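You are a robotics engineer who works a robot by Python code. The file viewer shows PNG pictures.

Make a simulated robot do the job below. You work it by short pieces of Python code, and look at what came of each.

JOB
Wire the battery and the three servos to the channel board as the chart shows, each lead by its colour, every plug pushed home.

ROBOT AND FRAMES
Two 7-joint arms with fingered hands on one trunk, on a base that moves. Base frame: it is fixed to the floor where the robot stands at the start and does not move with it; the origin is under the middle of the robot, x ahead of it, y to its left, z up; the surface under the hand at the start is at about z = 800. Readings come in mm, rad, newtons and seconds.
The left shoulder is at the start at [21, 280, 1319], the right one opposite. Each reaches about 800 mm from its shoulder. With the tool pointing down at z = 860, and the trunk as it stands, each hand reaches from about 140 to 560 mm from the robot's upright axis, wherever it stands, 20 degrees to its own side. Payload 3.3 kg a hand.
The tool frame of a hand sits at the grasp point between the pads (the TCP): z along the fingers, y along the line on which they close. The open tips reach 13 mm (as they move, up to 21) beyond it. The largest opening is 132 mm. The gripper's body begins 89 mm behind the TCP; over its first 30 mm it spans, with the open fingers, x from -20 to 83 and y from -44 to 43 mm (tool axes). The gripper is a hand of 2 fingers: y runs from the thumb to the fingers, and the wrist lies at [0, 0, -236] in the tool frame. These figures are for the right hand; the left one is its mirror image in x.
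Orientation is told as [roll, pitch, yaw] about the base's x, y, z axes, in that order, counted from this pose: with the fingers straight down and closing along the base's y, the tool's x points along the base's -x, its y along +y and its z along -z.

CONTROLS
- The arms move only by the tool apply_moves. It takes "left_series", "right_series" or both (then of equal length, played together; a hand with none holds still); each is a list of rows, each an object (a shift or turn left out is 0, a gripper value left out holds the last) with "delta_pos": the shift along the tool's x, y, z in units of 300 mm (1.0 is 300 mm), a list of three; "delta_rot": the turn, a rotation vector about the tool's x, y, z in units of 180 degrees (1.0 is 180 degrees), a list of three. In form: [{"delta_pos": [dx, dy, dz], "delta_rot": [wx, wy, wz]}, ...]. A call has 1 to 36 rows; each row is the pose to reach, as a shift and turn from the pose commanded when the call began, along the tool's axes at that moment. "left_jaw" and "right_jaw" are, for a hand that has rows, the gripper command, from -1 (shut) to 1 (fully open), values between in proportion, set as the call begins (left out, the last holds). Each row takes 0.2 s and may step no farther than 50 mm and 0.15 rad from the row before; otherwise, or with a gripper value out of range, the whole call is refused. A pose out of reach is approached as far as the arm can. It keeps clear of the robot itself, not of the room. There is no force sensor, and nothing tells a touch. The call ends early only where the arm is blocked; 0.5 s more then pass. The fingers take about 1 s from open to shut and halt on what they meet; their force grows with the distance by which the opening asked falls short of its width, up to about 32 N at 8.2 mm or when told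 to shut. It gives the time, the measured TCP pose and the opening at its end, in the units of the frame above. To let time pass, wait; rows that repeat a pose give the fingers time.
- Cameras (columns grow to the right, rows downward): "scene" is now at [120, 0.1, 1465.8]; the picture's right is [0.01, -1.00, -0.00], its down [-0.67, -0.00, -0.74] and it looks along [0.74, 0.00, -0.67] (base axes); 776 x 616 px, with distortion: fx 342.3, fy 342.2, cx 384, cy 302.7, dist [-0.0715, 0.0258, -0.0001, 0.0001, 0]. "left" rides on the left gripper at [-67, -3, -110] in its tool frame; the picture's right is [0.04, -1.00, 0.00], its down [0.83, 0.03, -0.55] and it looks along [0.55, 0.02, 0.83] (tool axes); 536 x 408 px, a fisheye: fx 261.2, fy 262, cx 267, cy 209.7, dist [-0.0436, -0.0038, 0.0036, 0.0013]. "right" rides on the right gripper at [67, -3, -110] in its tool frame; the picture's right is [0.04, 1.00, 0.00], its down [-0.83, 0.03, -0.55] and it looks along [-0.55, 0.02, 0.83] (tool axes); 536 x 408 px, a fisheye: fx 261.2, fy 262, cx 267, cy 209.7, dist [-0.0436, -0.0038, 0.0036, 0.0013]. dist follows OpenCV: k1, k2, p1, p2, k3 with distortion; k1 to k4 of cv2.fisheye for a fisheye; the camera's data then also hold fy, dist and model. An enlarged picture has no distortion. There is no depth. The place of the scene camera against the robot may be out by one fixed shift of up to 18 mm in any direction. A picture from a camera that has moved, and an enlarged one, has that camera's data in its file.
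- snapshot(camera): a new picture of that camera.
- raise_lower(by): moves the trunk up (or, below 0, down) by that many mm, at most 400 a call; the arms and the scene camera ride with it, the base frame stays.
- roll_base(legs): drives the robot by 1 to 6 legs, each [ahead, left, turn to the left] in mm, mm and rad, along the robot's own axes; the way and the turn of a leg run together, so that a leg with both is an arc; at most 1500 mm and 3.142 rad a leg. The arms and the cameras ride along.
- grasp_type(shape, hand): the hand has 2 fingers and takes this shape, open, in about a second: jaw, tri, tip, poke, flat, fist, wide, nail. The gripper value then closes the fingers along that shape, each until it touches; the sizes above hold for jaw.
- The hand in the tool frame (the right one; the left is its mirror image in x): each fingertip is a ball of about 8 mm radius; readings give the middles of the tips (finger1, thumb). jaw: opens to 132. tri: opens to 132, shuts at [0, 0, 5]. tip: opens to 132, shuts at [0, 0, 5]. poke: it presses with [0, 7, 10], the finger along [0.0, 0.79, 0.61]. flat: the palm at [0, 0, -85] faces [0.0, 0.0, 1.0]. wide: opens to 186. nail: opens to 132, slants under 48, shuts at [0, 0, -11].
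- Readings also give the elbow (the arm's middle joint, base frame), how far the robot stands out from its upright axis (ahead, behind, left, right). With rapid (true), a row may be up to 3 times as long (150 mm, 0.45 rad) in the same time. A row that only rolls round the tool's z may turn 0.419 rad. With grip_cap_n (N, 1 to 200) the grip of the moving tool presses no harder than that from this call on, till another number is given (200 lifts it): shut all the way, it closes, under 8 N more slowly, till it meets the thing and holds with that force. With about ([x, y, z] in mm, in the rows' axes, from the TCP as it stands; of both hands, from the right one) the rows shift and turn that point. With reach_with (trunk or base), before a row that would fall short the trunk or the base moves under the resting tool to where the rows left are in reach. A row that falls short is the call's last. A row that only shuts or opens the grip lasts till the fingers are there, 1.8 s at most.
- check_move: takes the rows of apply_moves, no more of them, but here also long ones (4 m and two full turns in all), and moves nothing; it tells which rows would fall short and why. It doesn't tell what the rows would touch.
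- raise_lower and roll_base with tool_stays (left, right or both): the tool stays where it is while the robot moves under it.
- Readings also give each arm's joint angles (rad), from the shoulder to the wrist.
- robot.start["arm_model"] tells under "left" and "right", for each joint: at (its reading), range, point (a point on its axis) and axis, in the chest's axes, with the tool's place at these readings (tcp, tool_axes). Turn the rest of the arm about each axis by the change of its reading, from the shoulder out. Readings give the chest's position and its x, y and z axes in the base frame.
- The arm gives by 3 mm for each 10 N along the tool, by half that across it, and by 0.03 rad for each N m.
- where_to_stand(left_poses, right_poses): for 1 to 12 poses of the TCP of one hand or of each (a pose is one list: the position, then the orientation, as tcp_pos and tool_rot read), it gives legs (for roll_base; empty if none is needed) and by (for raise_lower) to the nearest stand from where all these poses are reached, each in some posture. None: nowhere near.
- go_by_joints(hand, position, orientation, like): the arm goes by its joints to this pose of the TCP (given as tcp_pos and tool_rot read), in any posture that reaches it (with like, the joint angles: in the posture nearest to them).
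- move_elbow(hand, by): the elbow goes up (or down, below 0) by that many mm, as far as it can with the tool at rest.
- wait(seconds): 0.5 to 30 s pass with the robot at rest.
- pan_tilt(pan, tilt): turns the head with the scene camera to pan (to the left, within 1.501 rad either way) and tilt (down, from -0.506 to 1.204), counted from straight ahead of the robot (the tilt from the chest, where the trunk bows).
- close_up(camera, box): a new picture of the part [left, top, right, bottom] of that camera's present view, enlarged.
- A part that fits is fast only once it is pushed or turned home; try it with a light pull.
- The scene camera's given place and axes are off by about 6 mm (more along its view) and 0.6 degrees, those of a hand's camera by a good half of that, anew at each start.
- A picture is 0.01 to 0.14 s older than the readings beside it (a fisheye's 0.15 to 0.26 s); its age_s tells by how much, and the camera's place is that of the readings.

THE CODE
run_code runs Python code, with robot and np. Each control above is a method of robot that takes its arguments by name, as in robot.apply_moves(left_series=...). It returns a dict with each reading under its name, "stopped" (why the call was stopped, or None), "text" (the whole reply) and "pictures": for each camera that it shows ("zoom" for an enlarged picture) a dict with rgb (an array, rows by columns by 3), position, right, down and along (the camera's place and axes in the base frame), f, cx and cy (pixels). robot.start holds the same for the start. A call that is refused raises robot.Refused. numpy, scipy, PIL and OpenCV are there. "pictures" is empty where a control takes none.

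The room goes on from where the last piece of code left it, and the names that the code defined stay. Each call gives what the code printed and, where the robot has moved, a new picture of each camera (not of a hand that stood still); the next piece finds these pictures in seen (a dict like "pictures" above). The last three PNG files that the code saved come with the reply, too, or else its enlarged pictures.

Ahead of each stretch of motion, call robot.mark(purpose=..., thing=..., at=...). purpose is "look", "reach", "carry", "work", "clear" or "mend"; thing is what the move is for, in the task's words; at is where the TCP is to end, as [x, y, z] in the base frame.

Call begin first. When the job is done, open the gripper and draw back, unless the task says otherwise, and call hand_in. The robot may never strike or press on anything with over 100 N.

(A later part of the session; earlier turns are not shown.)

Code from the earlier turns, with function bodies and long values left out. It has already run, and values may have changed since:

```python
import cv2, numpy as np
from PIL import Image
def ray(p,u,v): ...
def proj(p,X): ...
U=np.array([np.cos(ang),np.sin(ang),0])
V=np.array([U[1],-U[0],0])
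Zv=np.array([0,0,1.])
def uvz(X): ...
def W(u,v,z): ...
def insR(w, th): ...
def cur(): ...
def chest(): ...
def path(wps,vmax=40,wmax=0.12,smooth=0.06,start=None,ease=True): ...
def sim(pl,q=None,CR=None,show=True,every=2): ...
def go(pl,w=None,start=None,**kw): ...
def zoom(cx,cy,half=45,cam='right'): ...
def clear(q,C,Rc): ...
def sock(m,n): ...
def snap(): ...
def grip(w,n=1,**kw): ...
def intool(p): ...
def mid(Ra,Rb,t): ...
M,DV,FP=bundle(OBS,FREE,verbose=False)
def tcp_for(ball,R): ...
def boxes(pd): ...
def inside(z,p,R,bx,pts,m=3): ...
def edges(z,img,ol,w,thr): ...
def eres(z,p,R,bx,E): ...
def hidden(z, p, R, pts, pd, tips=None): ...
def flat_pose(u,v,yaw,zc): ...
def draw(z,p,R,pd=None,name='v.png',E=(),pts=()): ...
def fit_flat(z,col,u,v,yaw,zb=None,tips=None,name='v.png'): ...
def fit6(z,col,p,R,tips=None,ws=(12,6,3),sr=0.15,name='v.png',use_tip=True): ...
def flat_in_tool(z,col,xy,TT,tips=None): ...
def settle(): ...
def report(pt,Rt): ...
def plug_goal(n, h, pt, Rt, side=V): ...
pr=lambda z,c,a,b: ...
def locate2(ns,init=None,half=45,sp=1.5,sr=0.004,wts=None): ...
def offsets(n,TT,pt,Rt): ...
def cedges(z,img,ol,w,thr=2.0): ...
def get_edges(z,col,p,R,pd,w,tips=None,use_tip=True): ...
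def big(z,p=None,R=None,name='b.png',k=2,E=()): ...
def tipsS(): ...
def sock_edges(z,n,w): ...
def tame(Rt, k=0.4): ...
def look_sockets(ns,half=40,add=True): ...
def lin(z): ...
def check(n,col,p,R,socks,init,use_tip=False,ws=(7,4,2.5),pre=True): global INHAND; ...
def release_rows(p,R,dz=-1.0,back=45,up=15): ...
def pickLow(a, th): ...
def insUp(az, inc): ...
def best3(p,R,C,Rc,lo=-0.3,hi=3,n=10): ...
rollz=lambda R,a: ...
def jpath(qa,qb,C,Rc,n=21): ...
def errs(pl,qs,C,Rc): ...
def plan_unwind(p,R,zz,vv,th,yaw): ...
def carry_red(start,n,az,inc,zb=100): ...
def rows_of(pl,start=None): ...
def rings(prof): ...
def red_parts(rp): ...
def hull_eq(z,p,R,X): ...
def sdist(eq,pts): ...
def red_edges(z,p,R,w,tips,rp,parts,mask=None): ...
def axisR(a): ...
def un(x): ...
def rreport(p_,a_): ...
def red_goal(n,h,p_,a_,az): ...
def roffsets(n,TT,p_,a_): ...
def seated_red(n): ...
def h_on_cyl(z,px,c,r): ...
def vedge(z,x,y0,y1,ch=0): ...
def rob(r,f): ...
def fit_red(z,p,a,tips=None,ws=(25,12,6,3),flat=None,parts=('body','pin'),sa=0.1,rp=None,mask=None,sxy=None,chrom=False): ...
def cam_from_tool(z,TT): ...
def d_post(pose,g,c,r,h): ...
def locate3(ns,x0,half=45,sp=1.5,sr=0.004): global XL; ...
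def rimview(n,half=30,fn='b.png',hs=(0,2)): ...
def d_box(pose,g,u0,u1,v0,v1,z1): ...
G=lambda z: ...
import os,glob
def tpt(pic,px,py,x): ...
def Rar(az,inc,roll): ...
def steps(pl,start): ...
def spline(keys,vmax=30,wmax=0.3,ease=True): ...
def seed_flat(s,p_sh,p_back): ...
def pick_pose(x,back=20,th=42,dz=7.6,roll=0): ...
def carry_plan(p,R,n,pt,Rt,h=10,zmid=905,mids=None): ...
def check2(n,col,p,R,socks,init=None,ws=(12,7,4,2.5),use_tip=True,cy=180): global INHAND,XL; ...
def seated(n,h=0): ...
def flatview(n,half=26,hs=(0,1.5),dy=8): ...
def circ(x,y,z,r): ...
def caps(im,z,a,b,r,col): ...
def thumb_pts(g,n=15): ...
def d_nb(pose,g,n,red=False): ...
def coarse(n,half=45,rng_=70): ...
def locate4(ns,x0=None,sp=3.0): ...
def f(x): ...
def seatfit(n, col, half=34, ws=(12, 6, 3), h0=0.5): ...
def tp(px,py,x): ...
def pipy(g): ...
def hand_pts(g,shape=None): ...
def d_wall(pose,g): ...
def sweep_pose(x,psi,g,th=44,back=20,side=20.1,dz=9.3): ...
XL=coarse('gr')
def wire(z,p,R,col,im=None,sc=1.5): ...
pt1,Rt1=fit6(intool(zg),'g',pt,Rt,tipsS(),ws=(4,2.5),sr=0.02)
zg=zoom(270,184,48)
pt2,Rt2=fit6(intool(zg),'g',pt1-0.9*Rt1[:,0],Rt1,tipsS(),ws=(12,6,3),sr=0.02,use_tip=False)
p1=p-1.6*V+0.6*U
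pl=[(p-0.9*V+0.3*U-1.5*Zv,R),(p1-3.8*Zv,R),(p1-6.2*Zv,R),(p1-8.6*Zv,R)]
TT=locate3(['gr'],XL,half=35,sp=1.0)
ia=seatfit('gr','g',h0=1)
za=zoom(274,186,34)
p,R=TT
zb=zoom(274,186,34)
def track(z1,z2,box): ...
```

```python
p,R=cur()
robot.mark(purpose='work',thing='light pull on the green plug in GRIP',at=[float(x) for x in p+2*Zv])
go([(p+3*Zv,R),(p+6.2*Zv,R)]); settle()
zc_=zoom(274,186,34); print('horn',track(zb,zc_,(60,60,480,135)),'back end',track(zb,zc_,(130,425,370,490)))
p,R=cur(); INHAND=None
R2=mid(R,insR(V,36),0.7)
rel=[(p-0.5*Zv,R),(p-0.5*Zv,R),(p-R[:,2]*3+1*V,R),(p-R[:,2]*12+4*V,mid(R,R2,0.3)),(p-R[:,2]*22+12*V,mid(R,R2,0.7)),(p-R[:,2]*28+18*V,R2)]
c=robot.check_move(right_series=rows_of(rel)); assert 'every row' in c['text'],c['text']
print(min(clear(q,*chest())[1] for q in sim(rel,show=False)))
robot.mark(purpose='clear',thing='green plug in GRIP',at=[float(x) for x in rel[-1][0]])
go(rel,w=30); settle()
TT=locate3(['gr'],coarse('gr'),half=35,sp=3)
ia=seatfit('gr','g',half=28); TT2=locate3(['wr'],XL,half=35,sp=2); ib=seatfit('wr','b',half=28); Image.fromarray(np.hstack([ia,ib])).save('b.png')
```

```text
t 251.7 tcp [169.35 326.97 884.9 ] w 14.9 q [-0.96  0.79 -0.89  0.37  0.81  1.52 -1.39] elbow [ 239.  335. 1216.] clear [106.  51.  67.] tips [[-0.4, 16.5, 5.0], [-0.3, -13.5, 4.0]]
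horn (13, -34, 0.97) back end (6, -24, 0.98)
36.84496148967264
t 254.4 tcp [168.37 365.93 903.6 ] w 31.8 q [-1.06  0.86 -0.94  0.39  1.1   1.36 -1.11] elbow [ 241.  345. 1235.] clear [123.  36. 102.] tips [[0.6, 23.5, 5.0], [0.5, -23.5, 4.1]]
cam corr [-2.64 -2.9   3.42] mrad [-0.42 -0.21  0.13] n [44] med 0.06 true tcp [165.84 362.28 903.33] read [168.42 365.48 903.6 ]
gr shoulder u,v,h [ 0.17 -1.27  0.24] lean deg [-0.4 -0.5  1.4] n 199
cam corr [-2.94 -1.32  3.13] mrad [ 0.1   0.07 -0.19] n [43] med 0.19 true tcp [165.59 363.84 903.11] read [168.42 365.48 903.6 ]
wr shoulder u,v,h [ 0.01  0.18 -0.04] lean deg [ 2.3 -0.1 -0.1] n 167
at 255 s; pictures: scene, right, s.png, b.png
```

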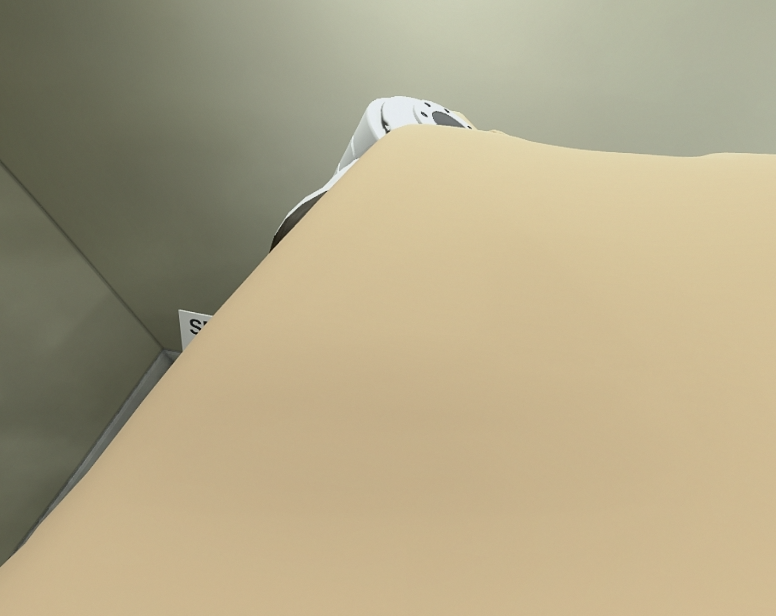

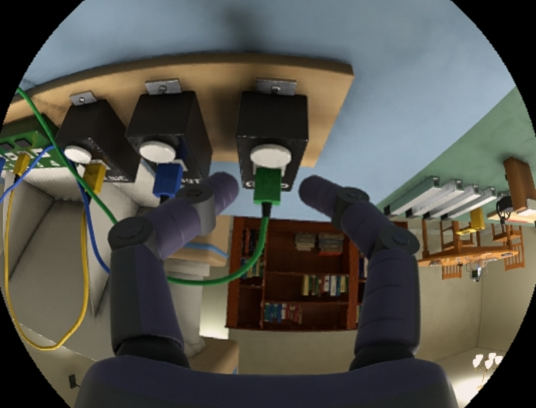

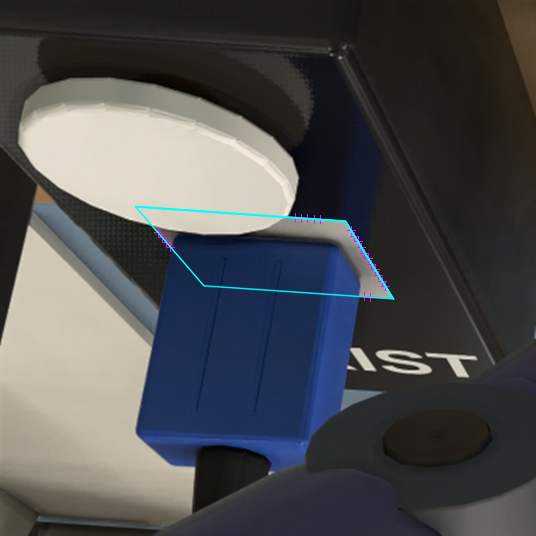

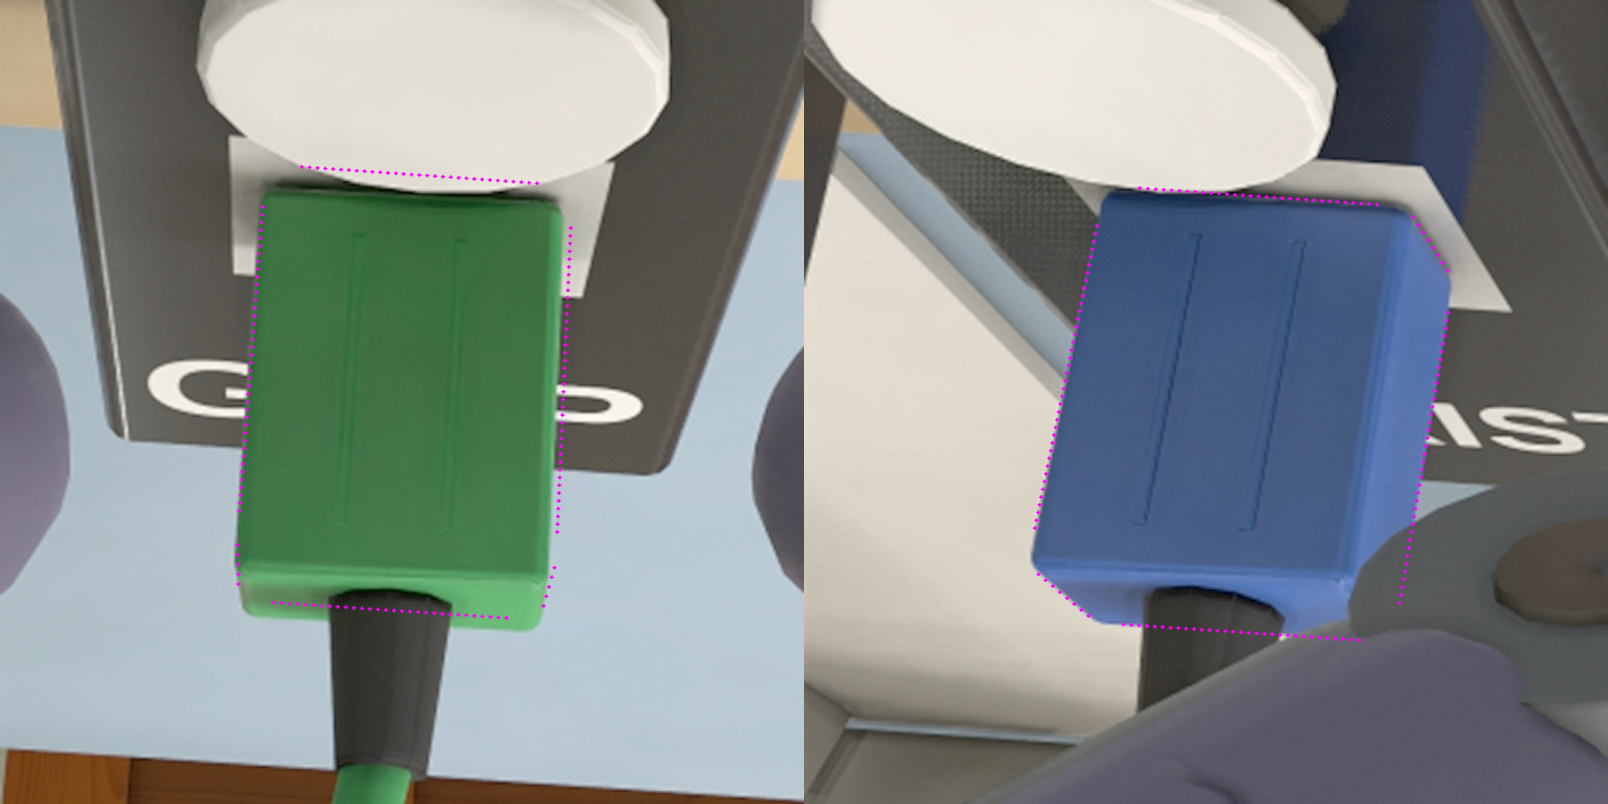

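```python
TT=locate3(['gr','wr'],XL,half=35,sp=2)
c=sock(M,'gr')[0]; R=insR(V,42)
gb=(tcp_for(c+20*Zv-0.8*V,R)+R[:,1]*0.8,R)
pre=(gb[0]-R[:,2]*5+6*V,R)
pl=path([pre],vmax=14,start=TT)
ck=robot.check_move(right_series=rows_of(pl+[gb,(gb[0]-6*Zv,R)],TT)); assert 'every row' in ck['text'],ck['text']
robot.mark(purpose='mend',thing='green plug in GRIP is 1 mm short: grip it anew at its middle',at=[float(x) for x in gb[0]])
go(pl,start=TT); settle()
TT=locate3(['gr'],coarse('gr'),half=35,sp=3); ia=seatfit('gr','g',half=32)
TT=locate3(['gr','wr'],XL,half=35,sp=2)
go(path([gb],vmax=5,start=TT,ease=False),w=25,start=TT)
grip(0,n=5,grip_cap_n=20)
robot.mark(purpose='work',thing='press the green plug home in the GRIP servo',at=[float(x) for x in gb[0]-1.5*Zv])
p1=gb[0]+1.0*V
go([(p1-1.5*Zv,R),(p1-3.2*Zv,R),(p1-5.0*Zv,R)],start=gb); settle()
TT=locate3(['gr','wr'],XL,half=35); os.remove('s.png')
ib=seatfit('gr','g',half=32); Image.fromarray(np.hstack([ia,ib])).save('b.png')
```

```text
cam corr [-2.29 -1.83  3.01] mrad [-2.05  5.61 -0.48] n [44, 44] med 0.24 true tcp [166.02 363.28 903.15] read [168.42 365.48 903.6 ]
t 256.2 tcp [166.7  332.89 895.7 ] w 31.8 q [-0.99  0.83 -1.17  0.35  1.33  1.23 -0.9 ] elbow [ 238.  337. 1228.] clear [115.  63.  90.] tips [[0.6, 23.5, 5.0], [0.5, -23.5, 4.1]]
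cam corr [-3.31 -2.51  3.09] mrad [-0.5  -0.25 -2.55] n [56] med 0.05 true tcp [164.77 330.95 895.51] read [166.78 332.94 895.9 ]
gr shoulder u,v,h [ 0.11 -0.61  0.15] lean deg [-0.5 -0.5  1.9] n 244
cam corr [-2.9  -3.07  2.76] mrad [-2.34  6.17 -2.73] n [56, 59] med 0.18 true tcp [164.95 330.32 895.43] read [166.78 332.94 895.9 ]
t 257.6 tcp [166.9  323.95 893.2 ] w 23.4 q [-0.97  0.8  -1.23  0.3   1.41  1.19 -0.83] elbow [ 234.  328. 1221.] clear [110.  72.  88.] tips [[-0.6, 14.4, 3.0], [-0.4, -18.2, 4.2]]
t 259.1 tcp [166.93 324.09 893.4 ] w 17.5 q [-0.97  0.8  -1.23  0.3   1.4   1.19 -0.83] elbow [ 233.  330. 1224.] clear [110.  72.  88.] tips [[0.0, 13.2, 4.0], [-0.6, -15.7, 3.4]]
t 260.0 tcp [166.02 324.93 890.6 ] w 17.6 q [-0.97  0.81 -1.2   0.32  1.35  1.21 -0.87] elbow [ 235.  331. 1220.] clear [112.  69.  87.] tips [[-0.2, 13.6, 3.1], [-0.6, -15.7, 3.4]]
cam corr [-2.71 -1.19  2.65] mrad [-0.6   4.46 -2.95] n [60, 63] med 0.14 true tcp [164.21 321.56 891.14] read [166.05 325.07 890.6 ]
gr shoulder u,v,h [-0.22 -0.01  0.26] lean deg [ 0.2 -0.5  5.2] n 184
at 261 s; pictures: scene, right, b.png
```

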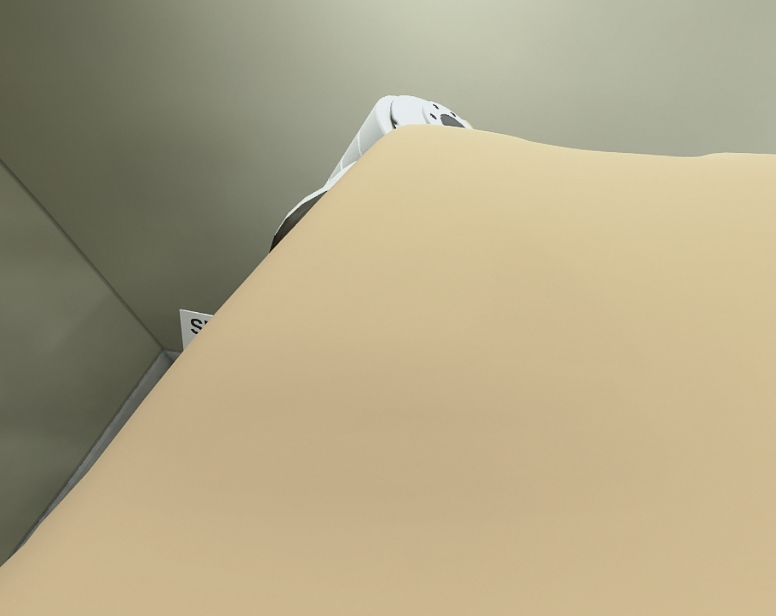

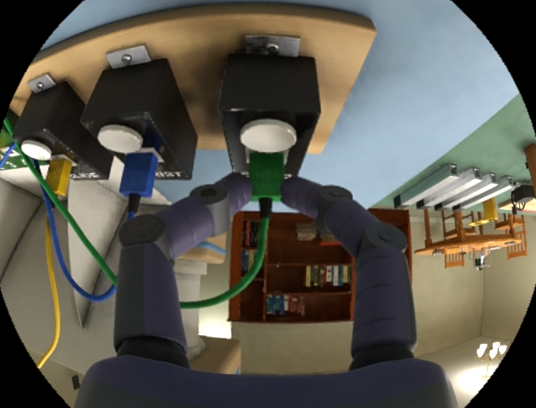

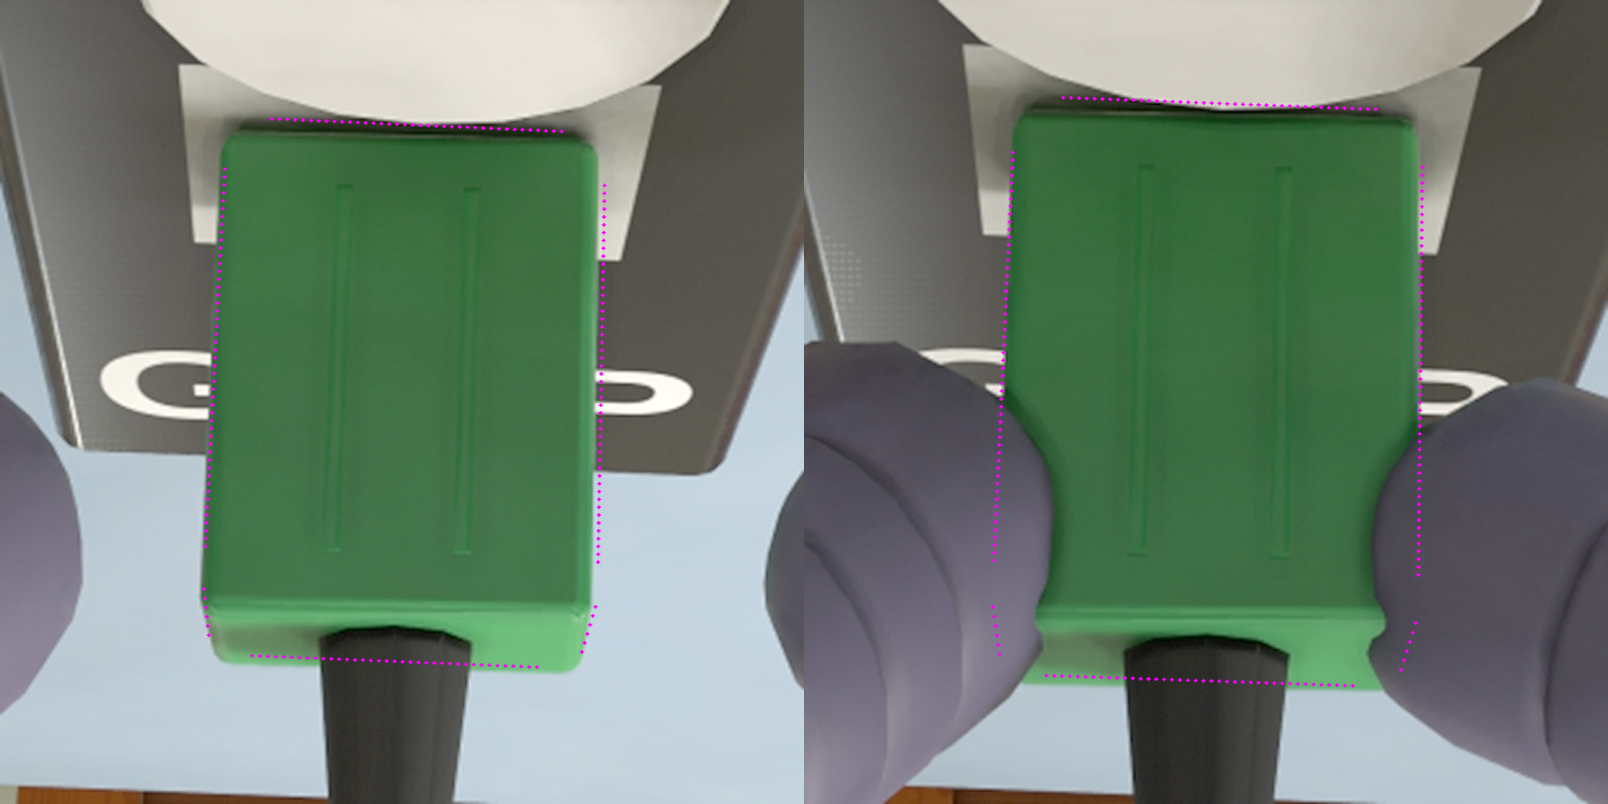

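```python
p,R=TT
go([(p+1.0*V-0.3*Zv,R),(p+1.7*V-0.8*Zv,R)],start=TT); settle()
TT=locate3(['gr','wr'],XL,half=35); os.remove('s.png')
ic=seatfit('gr','g',half=32); Image.fromarray(np.hstack([ib,ic])).save('b.png')
```

```text
t 261.2 tcp [166.08 325.57 889.4 ] w 17.6 q [-0.97  0.81 -1.19  0.33  1.33  1.22 -0.9 ] elbow [ 239.  336. 1221.] clear [112.  68.  86.] tips [[0.0, 11.8, 2.4], [-0.6, -15.7, 3.4]]
cam corr [-2.25 -2.12  2.1 ] mrad [-0.34  5.86 -3.3 ] n [60, 60] med 0.13 true tcp [164.39 322.14 890.75] read [166.08 325.57 889.4 ]
gr shoulder u,v,h [ 0.06 -0.19  0.14] lean deg [ 0.  -0.1  1.7] n 172
at 262 s; pictures: scene, b.png
```

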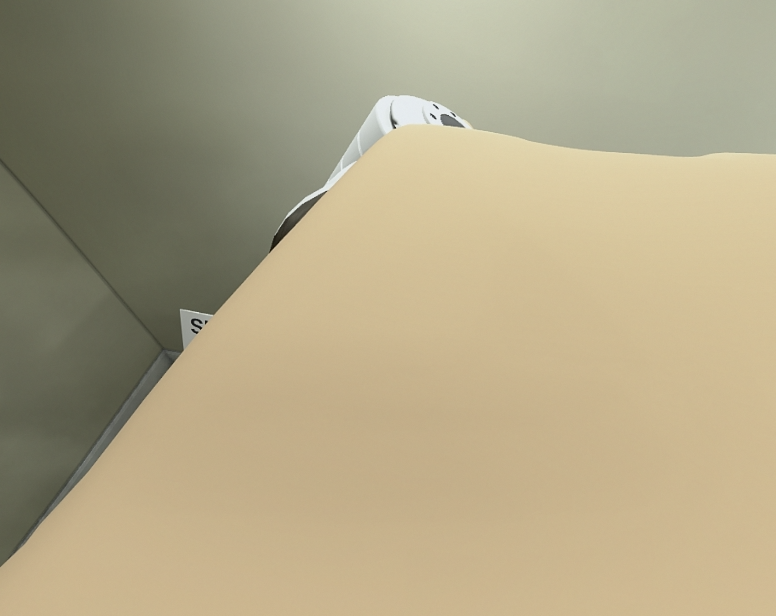

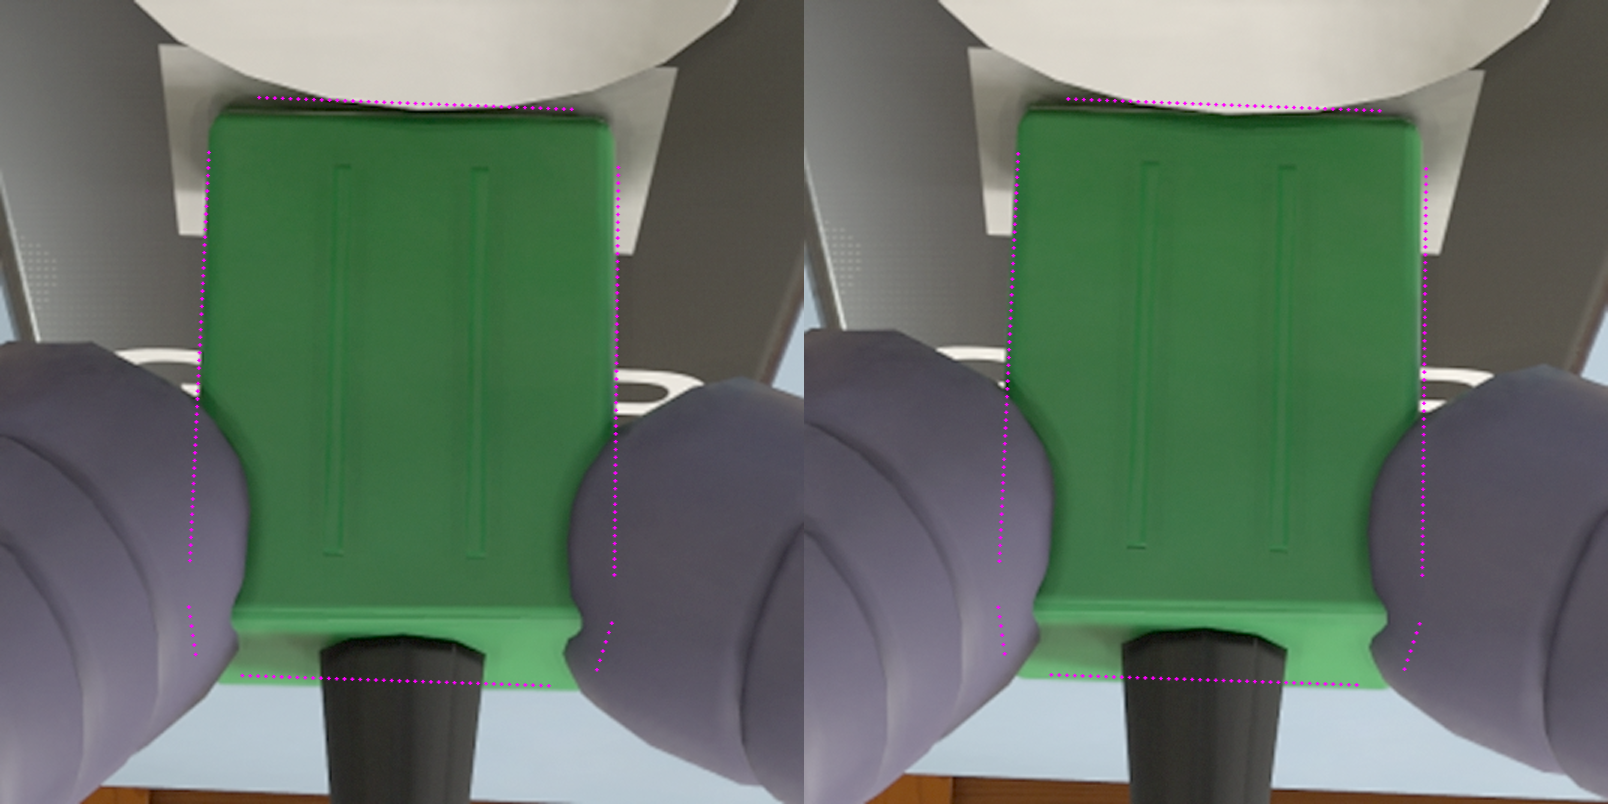

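```python
p,R=TT
go([(p+1.3*V+0.5*U-0.3*Zv,R)]*2,start=TT); settle()
TT=locate3(['gr','wr'],XL,half=35); ia=seatfit('gr','g',half=32)
p,R=TT
robot.mark(purpose='work',thing='light pull on the green plug in GRIP',at=[float(x) for x in p+2*Zv])
go([(p+3*Zv-0.6*V,R),(p+6.2*Zv-1.2*V,R)],start=TT); settle()
TT=locate3(['gr','wr'],XL,half=35); os.remove('s.png')
ib=seatfit('gr','g',half=32); Image.fromarray(np.hstack([ia,ib])).save('b.png')
```

```text
t 262.2 tcp [165.48 325.77 892.1 ] w 17.6 q [-0.97  0.81 -1.18  0.34  1.31  1.23 -0.91] elbow [ 237.  337. 1222.] clear [113.  68.  86.] tips [[0.0, 11.8, 2.4], [-0.6, -15.7, 3.4]]
cam corr [-2.72 -3.28  2.91] mrad [ 0.65  5.06 -1.85] n [58, 63] med 0.15 true tcp [164.33 322.97 890.57] read [165.45 325.99 892.1 ]
gr shoulder u,v,h [ 0.13 -0.05 -0.01] lean deg [ 0.3 -0.2  0.7] n 126
t 263.3 tcp [166.39 325.65 893.1 ] w 17.5 q [-0.97  0.81 -1.21  0.32  1.37  1.2  -0.85] elbow [ 233.  330. 1221.] clear [113.  69.  89.] tips [[-0.6, 11.7, 4.5], [-0.6, -15.7, 3.4]]
cam corr [-2.54 -2.34  4.17] mrad [-0.06  6.35 -2.73] n [60, 63] med 0.18 true tcp [164.2  322.9  892.41] read [166.42 325.43 893.2 ]
gr shoulder u,v,h [-0.17  0.17  0.3 ] lean deg [ 0.5 -0.1  3.8] n 169
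at 264 s; pictures: scene, b.png
```

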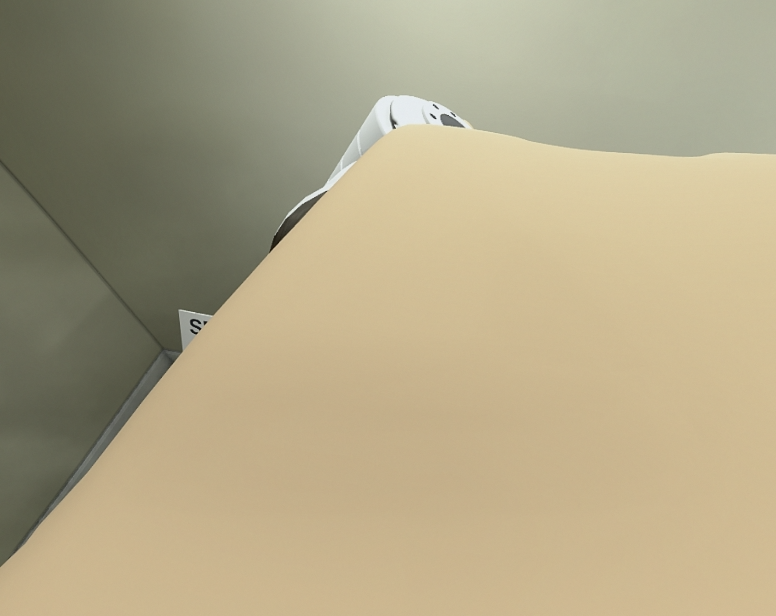

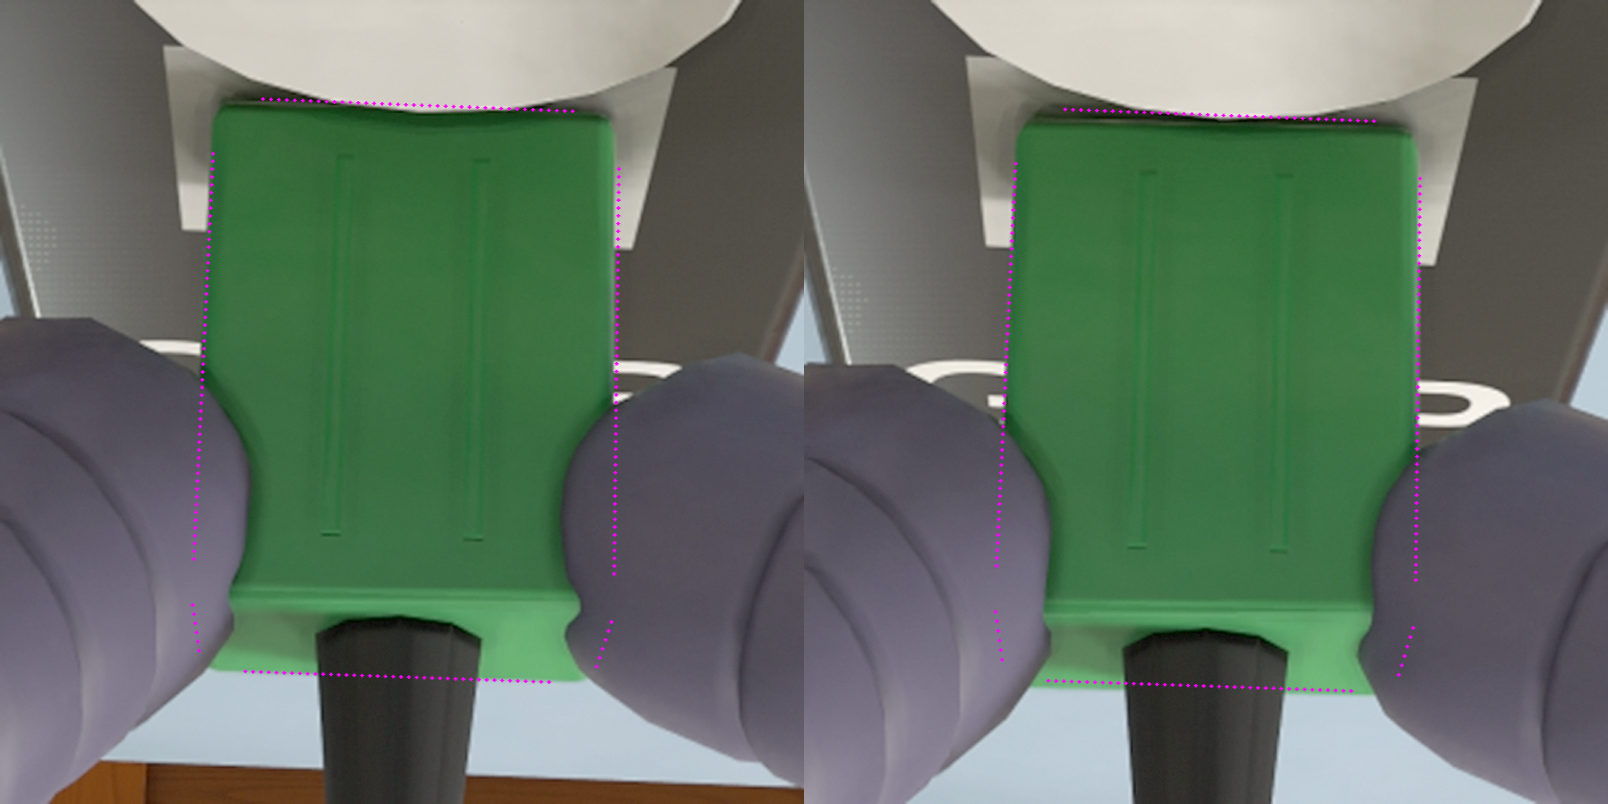

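```python
p,R=TT; INHAND=None
rel=[(p-0.5*Zv,R),(p-0.5*Zv,R),(p-R[:,2]*3+1*V,R),(p-R[:,2]*12+5*V,R),(p-R[:,2]*18+18*V,R)]
Rh=insUp(122,43)
wps=[(W(205,412,900),mid(R,Rh,0.38)),(W(325,470,893),mid(R,Rh,0.74)),(W(435,480,885),Rh)]
pl=path(wps,vmax=34,wmax=0.125,start=rel[-1])
C,Rc=chest(); qs=sim(rel+pl,every=3); print(len(pl),errs(rel+pl,qs,C,Rc).max(),steps(pl,rel[-1]),min(d_wall(x,24) for x in pl),min(clear(q,C,Rc)[1] for q in qs))
c=robot.check_move(right_series=rows_of(rel+pl,TT)); print(c['text'])
assert 'every row' in c['text']
robot.mark(purpose='clear',thing='green plug in GRIP',at=[float(x) for x in rel[-1][0]])
go(rel,w=28,start=TT)
robot.mark(purpose='reach',thing='loose green plug',at=[float(x) for x in W(480,495,832)])
r=go(path(wps,vmax=34,wmax=0.125),w=32); print(r['stopped']); settle()
Image.fromarray(snap()['rgb']).resize((1072,816)).save('f.png')
```

```text
0 True [164. 323. 892.] [-0.96  0.8  -1.25  0.29  1.42  1.19 -0.8 ] [110.  72.  88.] elb [ 232.  333. 1217.]
3 True [164. 336. 901.] [-1.    0.85 -1.17  0.37  1.34  1.23 -0.88] [120.  59.  97.] elb [ 237.  344. 1230.]
6 True [171. 363. 905.] [-1.02  0.87 -1.22  0.32  1.41  1.1  -0.88] [125.  48. 112.] elb [ 238.  349. 1237.]
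7 False [178. 374. 904.] [-0.97  0.73 -0.93  0.06  1.44  1.38 -0.88] [101.  48. 117.] elb [ 226.  320. 1207.]
8 False [186. 384. 903.] [-0.99  0.74 -1.02  0.06  1.44  1.21 -0.96] [107.  48. 121.] elb [ 224.  323. 1214.]
9 False [193. 394. 902.] [-1.01  0.75 -1.1   0.06  1.44  1.04 -1.04] [110.  48. 126.] elb [ 221.  324. 1219.]
10 False [202. 405. 901.] [-1.02  0.76 -1.19  0.06  1.44  0.87 -1.12] [113.  50. 131.] elb [ 218.  325. 1224.]
11 False [215. 415. 900.] [-1.02  0.77 -1.28  0.06  1.44  0.69 -1.18] [115.  52. 135.] elb [ 218.  327. 1227.]
12 False [234. 426. 898.] [-1.01  0.78 -1.41  0.06  1.44  0.48 -1.24] [117.  48. 131.] elb [ 220.  330. 1229.]
13 False [256. 437. 897.] [-0.98  0.81 -1.64  0.06  1.44  0.19 -1.27] [119.  42. 125.] elb [ 225.  336. 1232.]
14 False [278. 447. 896.] [-1.01  0.84 -1.7   0.06  1.44  0.01 -1.34] [126.  27. 138.] elb [ 226.  342. 1241.]
15 False [301. 458. 894.] [-0.97  0.83 -1.7   0.06  1.44 -0.06 -1.43] [120.  30. 130.] elb [ 228.  339. 1233.]
16 False [325. 466. 893.] [-0.93  0.84 -1.91  0.06  1.44 -0.34 -1.49] [120.  34. 126.] elb [ 233.  342. 1231.]
17 False [351. 472. 891.] [-0.86  0.81 -1.91  0.06  1.41 -0.4  -1.61] [110.  42. 111.] elb [ 237.  335. 1216.]
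18 False [379. 475. 889.] [-0.8   0.77 -1.84  0.06  1.39 -0.41 -1.77] [97. 52. 99.] elb [ 240.  326. 1200.]
19 False [407. 477. 887.] [-0.74  0.73 -1.76  0.06  1.38 -0.41 -1.93] [80. 65. 86.] elb [ 246.  316. 1182.]
20 False [427. 479. 886.] [-0.68  0.7  -1.72  0.06  1.37 -0.41 -2.04] [68. 75. 77.] elb [ 252.  308. 1170.]
21 False [435. 480. 885.] [-0.65  0.69 -1.72  0.06  1.35 -0.42 -2.08] [62. 77. 71.] elb [ 257.  305. 1163.]
17 78.17367235119946 (np.float64(28.366420314500413), np.float64(0.11981403315313209)) 87.7 27.15742970996905
every row is in reach
right fingertips at the last pose, as now bent (base frame): [[1432.0, -71.0, 885.0], [1431.0, -42.0, 885.0]]
t 266.1 tcp [166.51 356.49 906.7 ] w 28.2 q [-1.06  0.88 -0.99  0.42  1.13  1.35 -1.07] elbow [ 243.  348. 1238.] clear [127.  38. 103.] tips [[0.5, 21.5, 5.0], [0.9, -22.5, 3.5]]
t 269.9 tcp [435.34 480.87 886.1 ] w 31.8 q [-0.68  1.26 -1.49  1.5   1.43 -0.47 -2.94] elbow [ 347.  403. 1258.] clear [146. 120. 115.] tips [[-0.2, 23.7, 5.2], [0.4, -24.1, 3.6]]
None
at 270 s; pictures: scene, right, f.png
```

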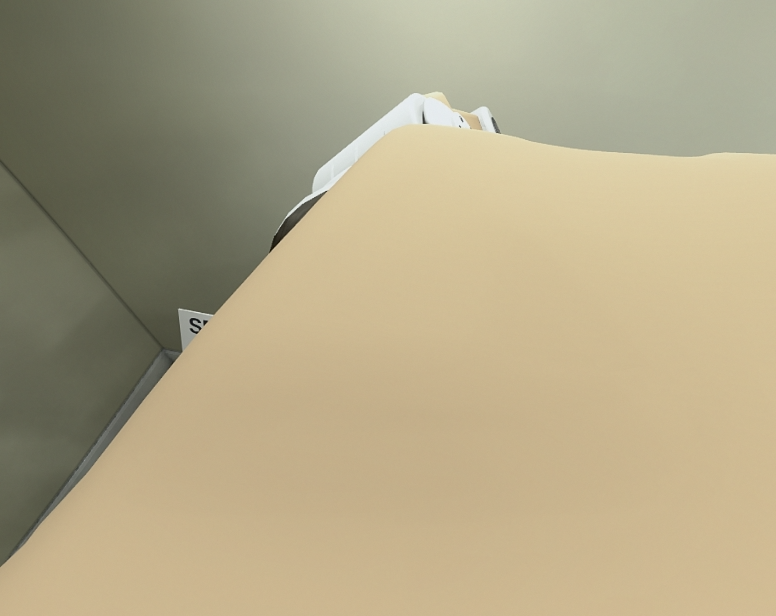

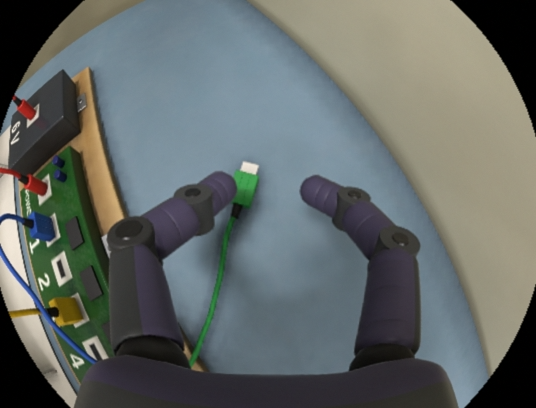

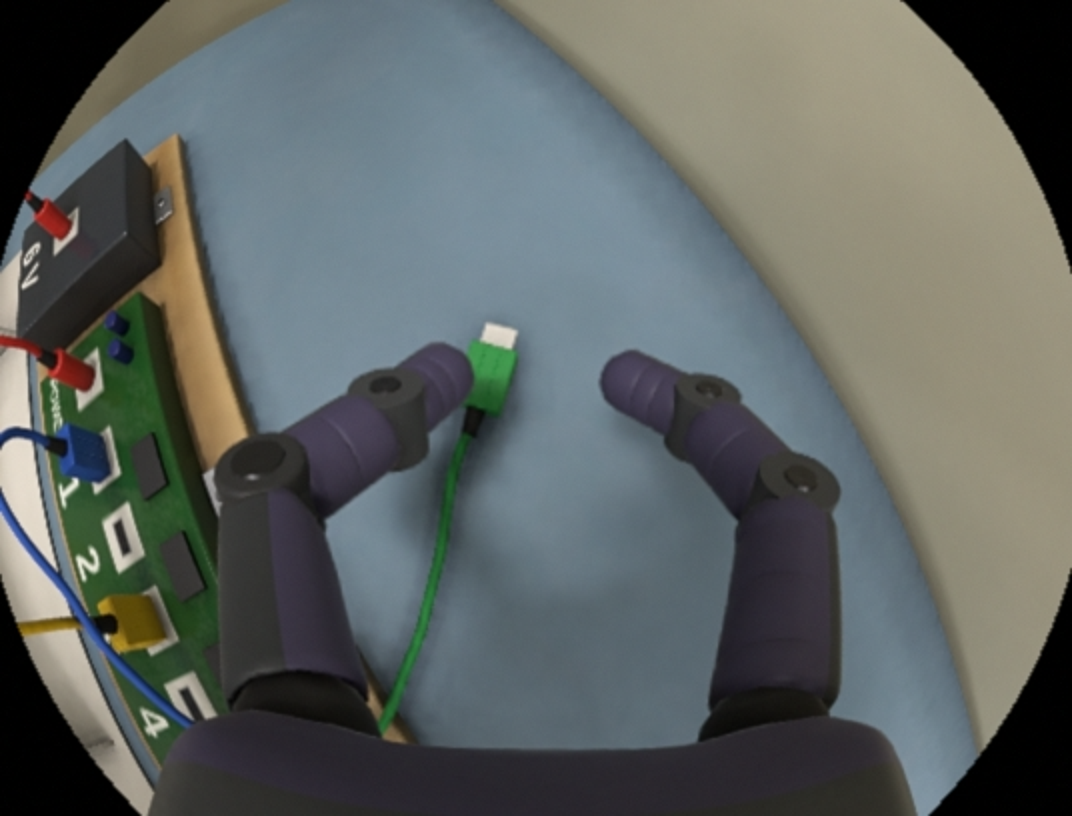

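```python
T_=cur(); s=cam_from_tool(snap(),T_); BV=[s]; BZm=[cam_from_tool(zoom(70,310,70),T_)]
tipsW=[(T_[0]+T_[1]@b_,r_+1) for b_,r_ in tipsS()]
zg=cam_from_tool(zoom(245,186,35),T_); xa=fit_flat(zg,'g',*seed_flat(s,(247.5,173),(241,202)),zb=820.2,tips=tipsW,name='s.png')
g=pick_pose(xa,21,44,dz=7.6); pre=(g[0]+17*Zv-g[1][:,2]*4,g[1])
pl=path([pre],vmax=18)
c=robot.check_move(right_series=rows_of(pl+[g])); print(c['text']); assert 'every row' in c['text']
go(pl); settle()
T_=cur(); BV.append(cam_from_tool(snap(),T_))
zg=cam_from_tool(zoom(266,190,48),cur()); xa=fit_flat(zg,'g',*xa[:3],zb=xa[3])
Image.fromarray(cv2.resize(G(BZm[0]),None,fx=1.7,fy=1.7,interpolation=cv2.INTER_CUBIC)).save('b.png')
```

```text
flat plug [470.62 486.43] yaw 46.2 bottom 819.97 n 122 61 med 0.34
every row is in reach
right fingertips at the last pose, as now bent (base frame): [[1432.0, -63.0, 827.0], [1443.0, -16.0, 828.0]]
t 271.8 tcp [451.73 466.47 849.5 ] w 31.8 q [-0.56  1.21 -1.39  1.61  1.28 -0.71 -2.94] elbow [ 356.  394. 1240.] clear [103. 141.  81.] tips [[-0.2, 23.7, 5.2], [0.4, -24.1, 3.6]]
flat plug [469.16 486.18] yaw 46.4 bottom 819.15 n 159 52 med 0.27
at 272 s; pictures: scene, right, s.png, v.png, b.png
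```

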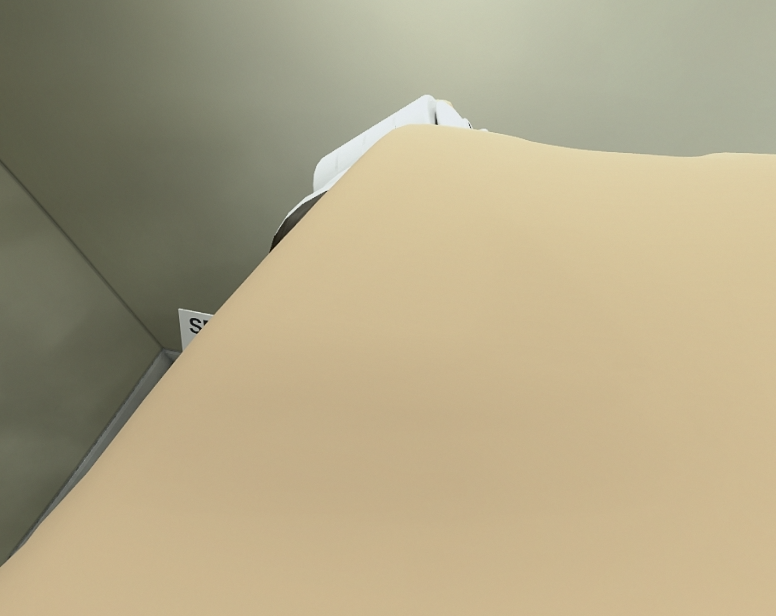

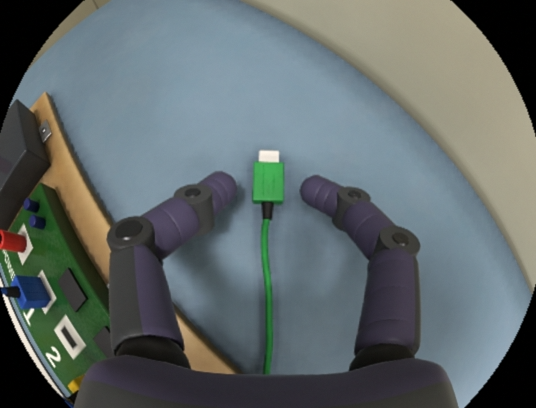

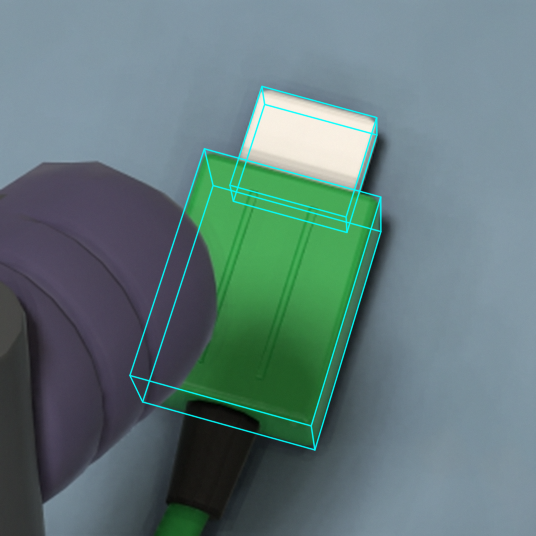

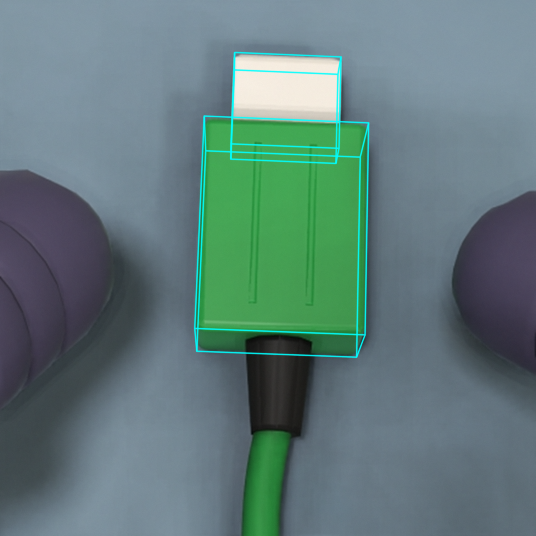

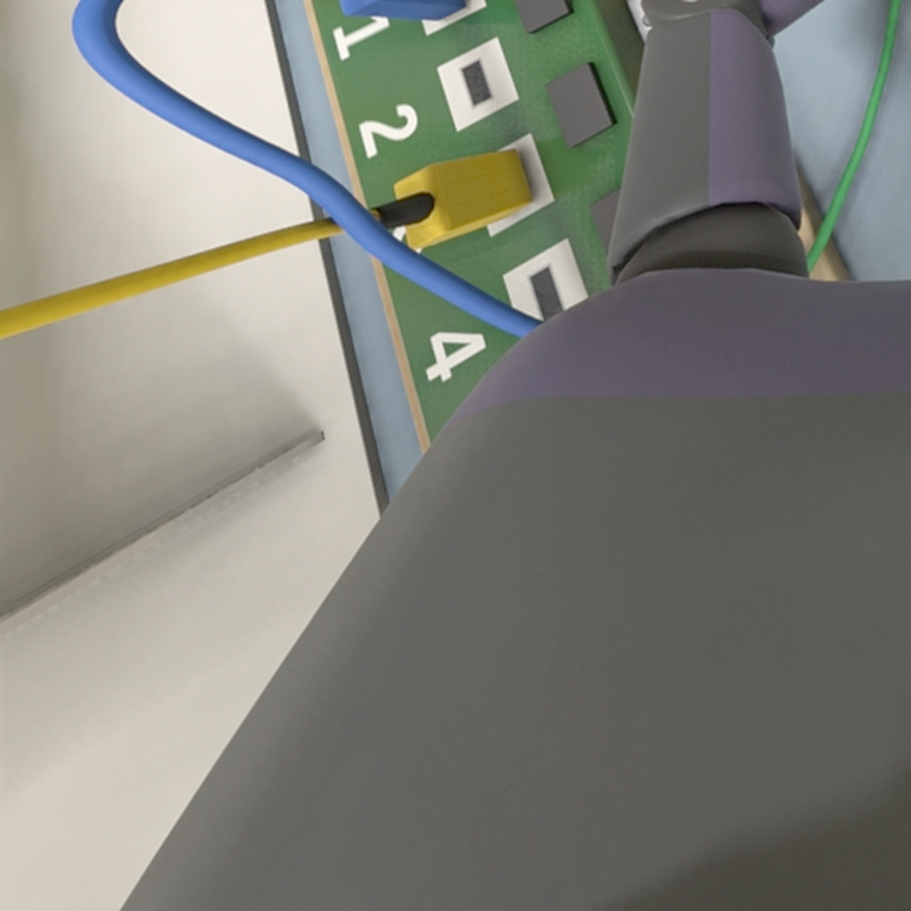

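```python
sA=cam_from_tool(BV[0],(W(506.93,324.76,894.68),insR(V,41.2)))
print('check c4,c2,c1',(proj(sA,[sock(M,n)[0] for n in('c4','c2','c1')])*2).round(),'want (843,288),(655,263),(539,256)')
zB=BZm[0]; print('check',(proj(zB,[sock(M,n)[0] for n in('c4','c2')])*1.7).round(),'want (545,292),(478,84)')
dB=np.array([545,292])/1.7-proj(zB,sock(M,'c4')[0])[0]
cB=np.array([(93,10),(100,50),(140,88),(220,135),(300,175),(345,210),(390,252),(450,288),(530,327)])/1.7-dB
cB=np.array([np.interp(np.linspace(0,len(cB)-1,200),np.arange(len(cB)),cB[:,k]) for k in (0,1)]).T
RB_=[ray(zB,*x) for x in cB]
dA=(np.array([843,288])/2-proj(sA,sock(M,'c4')[0])[0])
for px in [(600,546),(640,532),(685,497),(755,428),(790,402),(830,368),(850,345),(865,328),(895,298),(920,291)]:
    o,d=ray(sA,px[0]/2-dA[0],px[1]/2-dA[1]); best=None
    for o2,d2 in RB_:
        A=np.c_[d,-d2]; t_=np.linalg.lstsq(A,o2-o,rcond=None)[0]; e=np.linalg.norm(A@t_-(o2-o))
        if best is None or e<best[0]: best=(e,o+d*t_[0])
    print(px,round(best[0],1),uvz(best[1]).round(), 'if v=320/330/340:',[uvz(o+d*((W(0,v_,0)-o)@V)/(d@V)).round()[[0,2]] for v_ in (320,335)])
```

```text
check c4,c2,c1 [[843. 290.]
 [655. 263.]
 [540. 255.]] want (843,288),(655,263),(539,256)
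check [[550. 299.]
 [479.  90.]] want (545,292),(478,84)
(600, 546) 9.4 [492. 332. 933.] if v=320/330/340: [array([490., 933.]), array([492., 933.])]
(640, 532) 1.7 [484. 337. 930.] if v=320/330/340: [array([480., 929.]), array([484., 930.])]
(685, 497) 0.0 [472. 332. 922.] if v=320/330/340: [array([468., 921.]), array([473., 922.])]
(755, 428) 0.2 [451. 330. 904.] if v=320/330/340: [array([447., 902.]), array([454., 906.])]
(790, 402) 0.2 [439. 329. 897.] if v=320/330/340: [array([434., 894.]), array([443., 899.])]
(830, 368) 0.2 [422. 327. 885.] if v=320/330/340: [array([417., 882.]), array([428., 889.])]
(850, 345) 0.2 [411. 325. 876.] if v=320/330/340: [array([407., 874.]), array([419., 881.])]
(865, 328) 0.1 [403. 325. 870.] if v=320/330/340: [array([398., 867.]), array([412., 875.])]
(895, 298) 10.3 [396. 336. 863.] if v=320/330/340: [array([379., 852.]), array([394., 862.])]
(920, 291) 16.8 [395. 348. 866.] if v=320/330/340: [array([362., 847.]), array([380., 857.])]
at 272 s; pictures: none, as the robot has not moved
```

```python
g=pick_pose(xa,20.3,44,dz=6.6); g=(g[0]+g[1][:,1]*0.8,g[1])
pl=path([g],vmax=9); c=robot.check_move(right_series=rows_of(pl)); assert 'every row' in c['text'],c['text']
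r=go(pl,w=25); print(r['stopped'])
grip(0,n=6,grip_cap_n=10)
zg=zoom(266,185,48)
p,R=flat_pose(*xa[:3],xa[3]+5); T_=cur()
pt,Rt=fit6(intool(zg),'g',T_[1].T@(p-T_[0]),T_[1].T@R,tipsS(),ws=(25,18,9,5,2.5),sr=0.03); report(pt,Rt)
cm=g; p,R=cm
lift=[(p+d*Zv,R) for d in (3,9,17,25)]
robot.mark(purpose='carry',thing='green plug to channel 4',at=[float(x) for x in plug_goal('c4',0,pt,Rt)[0]])
go(lift,start=cm)
zg=zoom(266,185,48)
pt1,Rt1=fit6(intool(zg),'g',pt,Rt,tipsS(),ws=(25,18,9,5,2.5),sr=0.1); report(pt1,Rt1)
g30=plug_goal('c4',30,pt1,Rt1); g30=(g30[0]-5*U+6*V,g30[1])
wps=[(W(425,410,895),mid(R,g30[1],0.55)),(g30[0]+4*Zv+22*V,mid(R,g30[1],0.95)),g30]
pl=path(wps,vmax=26,wmax=0.125,start=lift[-1])
qs=sim(pl,every=3); print(len(pl),errs(pl,qs,*chest()).max())
print([(uvz(x[0]+x[1]@(pt+9*Rt[:,0]))).round() for x in pl][::2])
print([round(d_post(x,15.5,sock(M,'c3')[0],2,200)) for x in pl])
print(robot.check_move(right_series=rows_of(pl,lift[-1]))['text'])
```

```text
t 273.8 tcp [451.53 468.97 833.6 ] w 25.0 q [-0.54  1.17 -1.38  1.52  1.2  -0.7  -2.86] elbow [ 350.  390. 1226.] clear [106. 137.  65.] tips [[-0.7, 19.2, 5.0], [0.7, -20.3, 4.7]]
None
t 275.1 tcp [452.93 469.4  833.8 ] w 14.7 q [-0.54  1.17 -1.38  1.52  1.2  -0.69 -2.85] elbow [ 350.  390. 1226.] clear [106. 137.  64.] tips [[-0.2, 12.9, 4.4], [0.2, -16.2, 4.7]]
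fit6 n 121 57 med 0.28
ball in plug axes [-20.16   0.63   4.  ] tilt 42.3 width axis in tool [-0.   -1.    0.03]
t 276.3 tcp [451.22 470.2  855.1 ] w 14.5 q [-0.57  1.23 -1.39  1.63  1.26 -0.71 -2.91] elbow [ 357.  398. 1246.] clear [106. 137.  86.] tips [[0.1, 15.2, 4.7], [0.2, -16.0, 3.8]]
fit6 n 129 59 med 0.16
ball in plug axes [-20.87   0.6    4.93] tilt 43.1 width axis in tool [-0.01 -1.   -0.01]
0 True [451. 467. 856.] [-0.56  1.27 -1.39  1.68  1.21 -0.72 -2.87] [107. 136.  89.] elb [ 359.  403. 1252.]
3 True [441. 446. 870.] [-0.56  1.57 -1.39  1.9   0.83 -0.59 -2.4 ] [131. 122. 120.] elb [ 406.  420. 1323.]
6 True [431. 422. 886.] [-0.54  1.78 -1.36  1.92  0.53 -0.22 -1.96] [171. 107. 145.] elb [ 439.  417. 1376.]
9 True [418. 396. 901.] [-0.54  1.84 -1.33  1.79  0.42  0.24 -1.67] [183.  96. 152.] elb [ 447.  414. 1388.]
12 True [405. 366. 914.] [-0.52  1.75 -1.32  1.58  0.4   0.69 -1.45] [179.  62. 131.] elb [ 435.  418. 1368.]
15 True [399. 333. 915.] [-0.5   1.65 -1.29  1.48  0.36  0.91 -1.34] [174.  58. 109.] elb [ 422.  420. 1343.]
16 0.08570163344133612
[array([473., 490., 847.]), array([464., 476., 850.]), array([454., 458., 855.]), array([443., 439., 860.]), array([432., 417., 867.]), array([419., 392., 873.]), array([407., 365., 881.]), array([400., 333., 883.])]
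[50, 50, 50, 51, 54, 58, 63, 67, 69, 61, 52, 44, 36, 26, 18, 15]
every row is in reach
right fingertips at the last pose, as now bent (base frame): [[1300.0, 40.0, 913.0], [1327.0, 56.0, 913.0]]
at 276 s; pictures: scene, right, v.png
```

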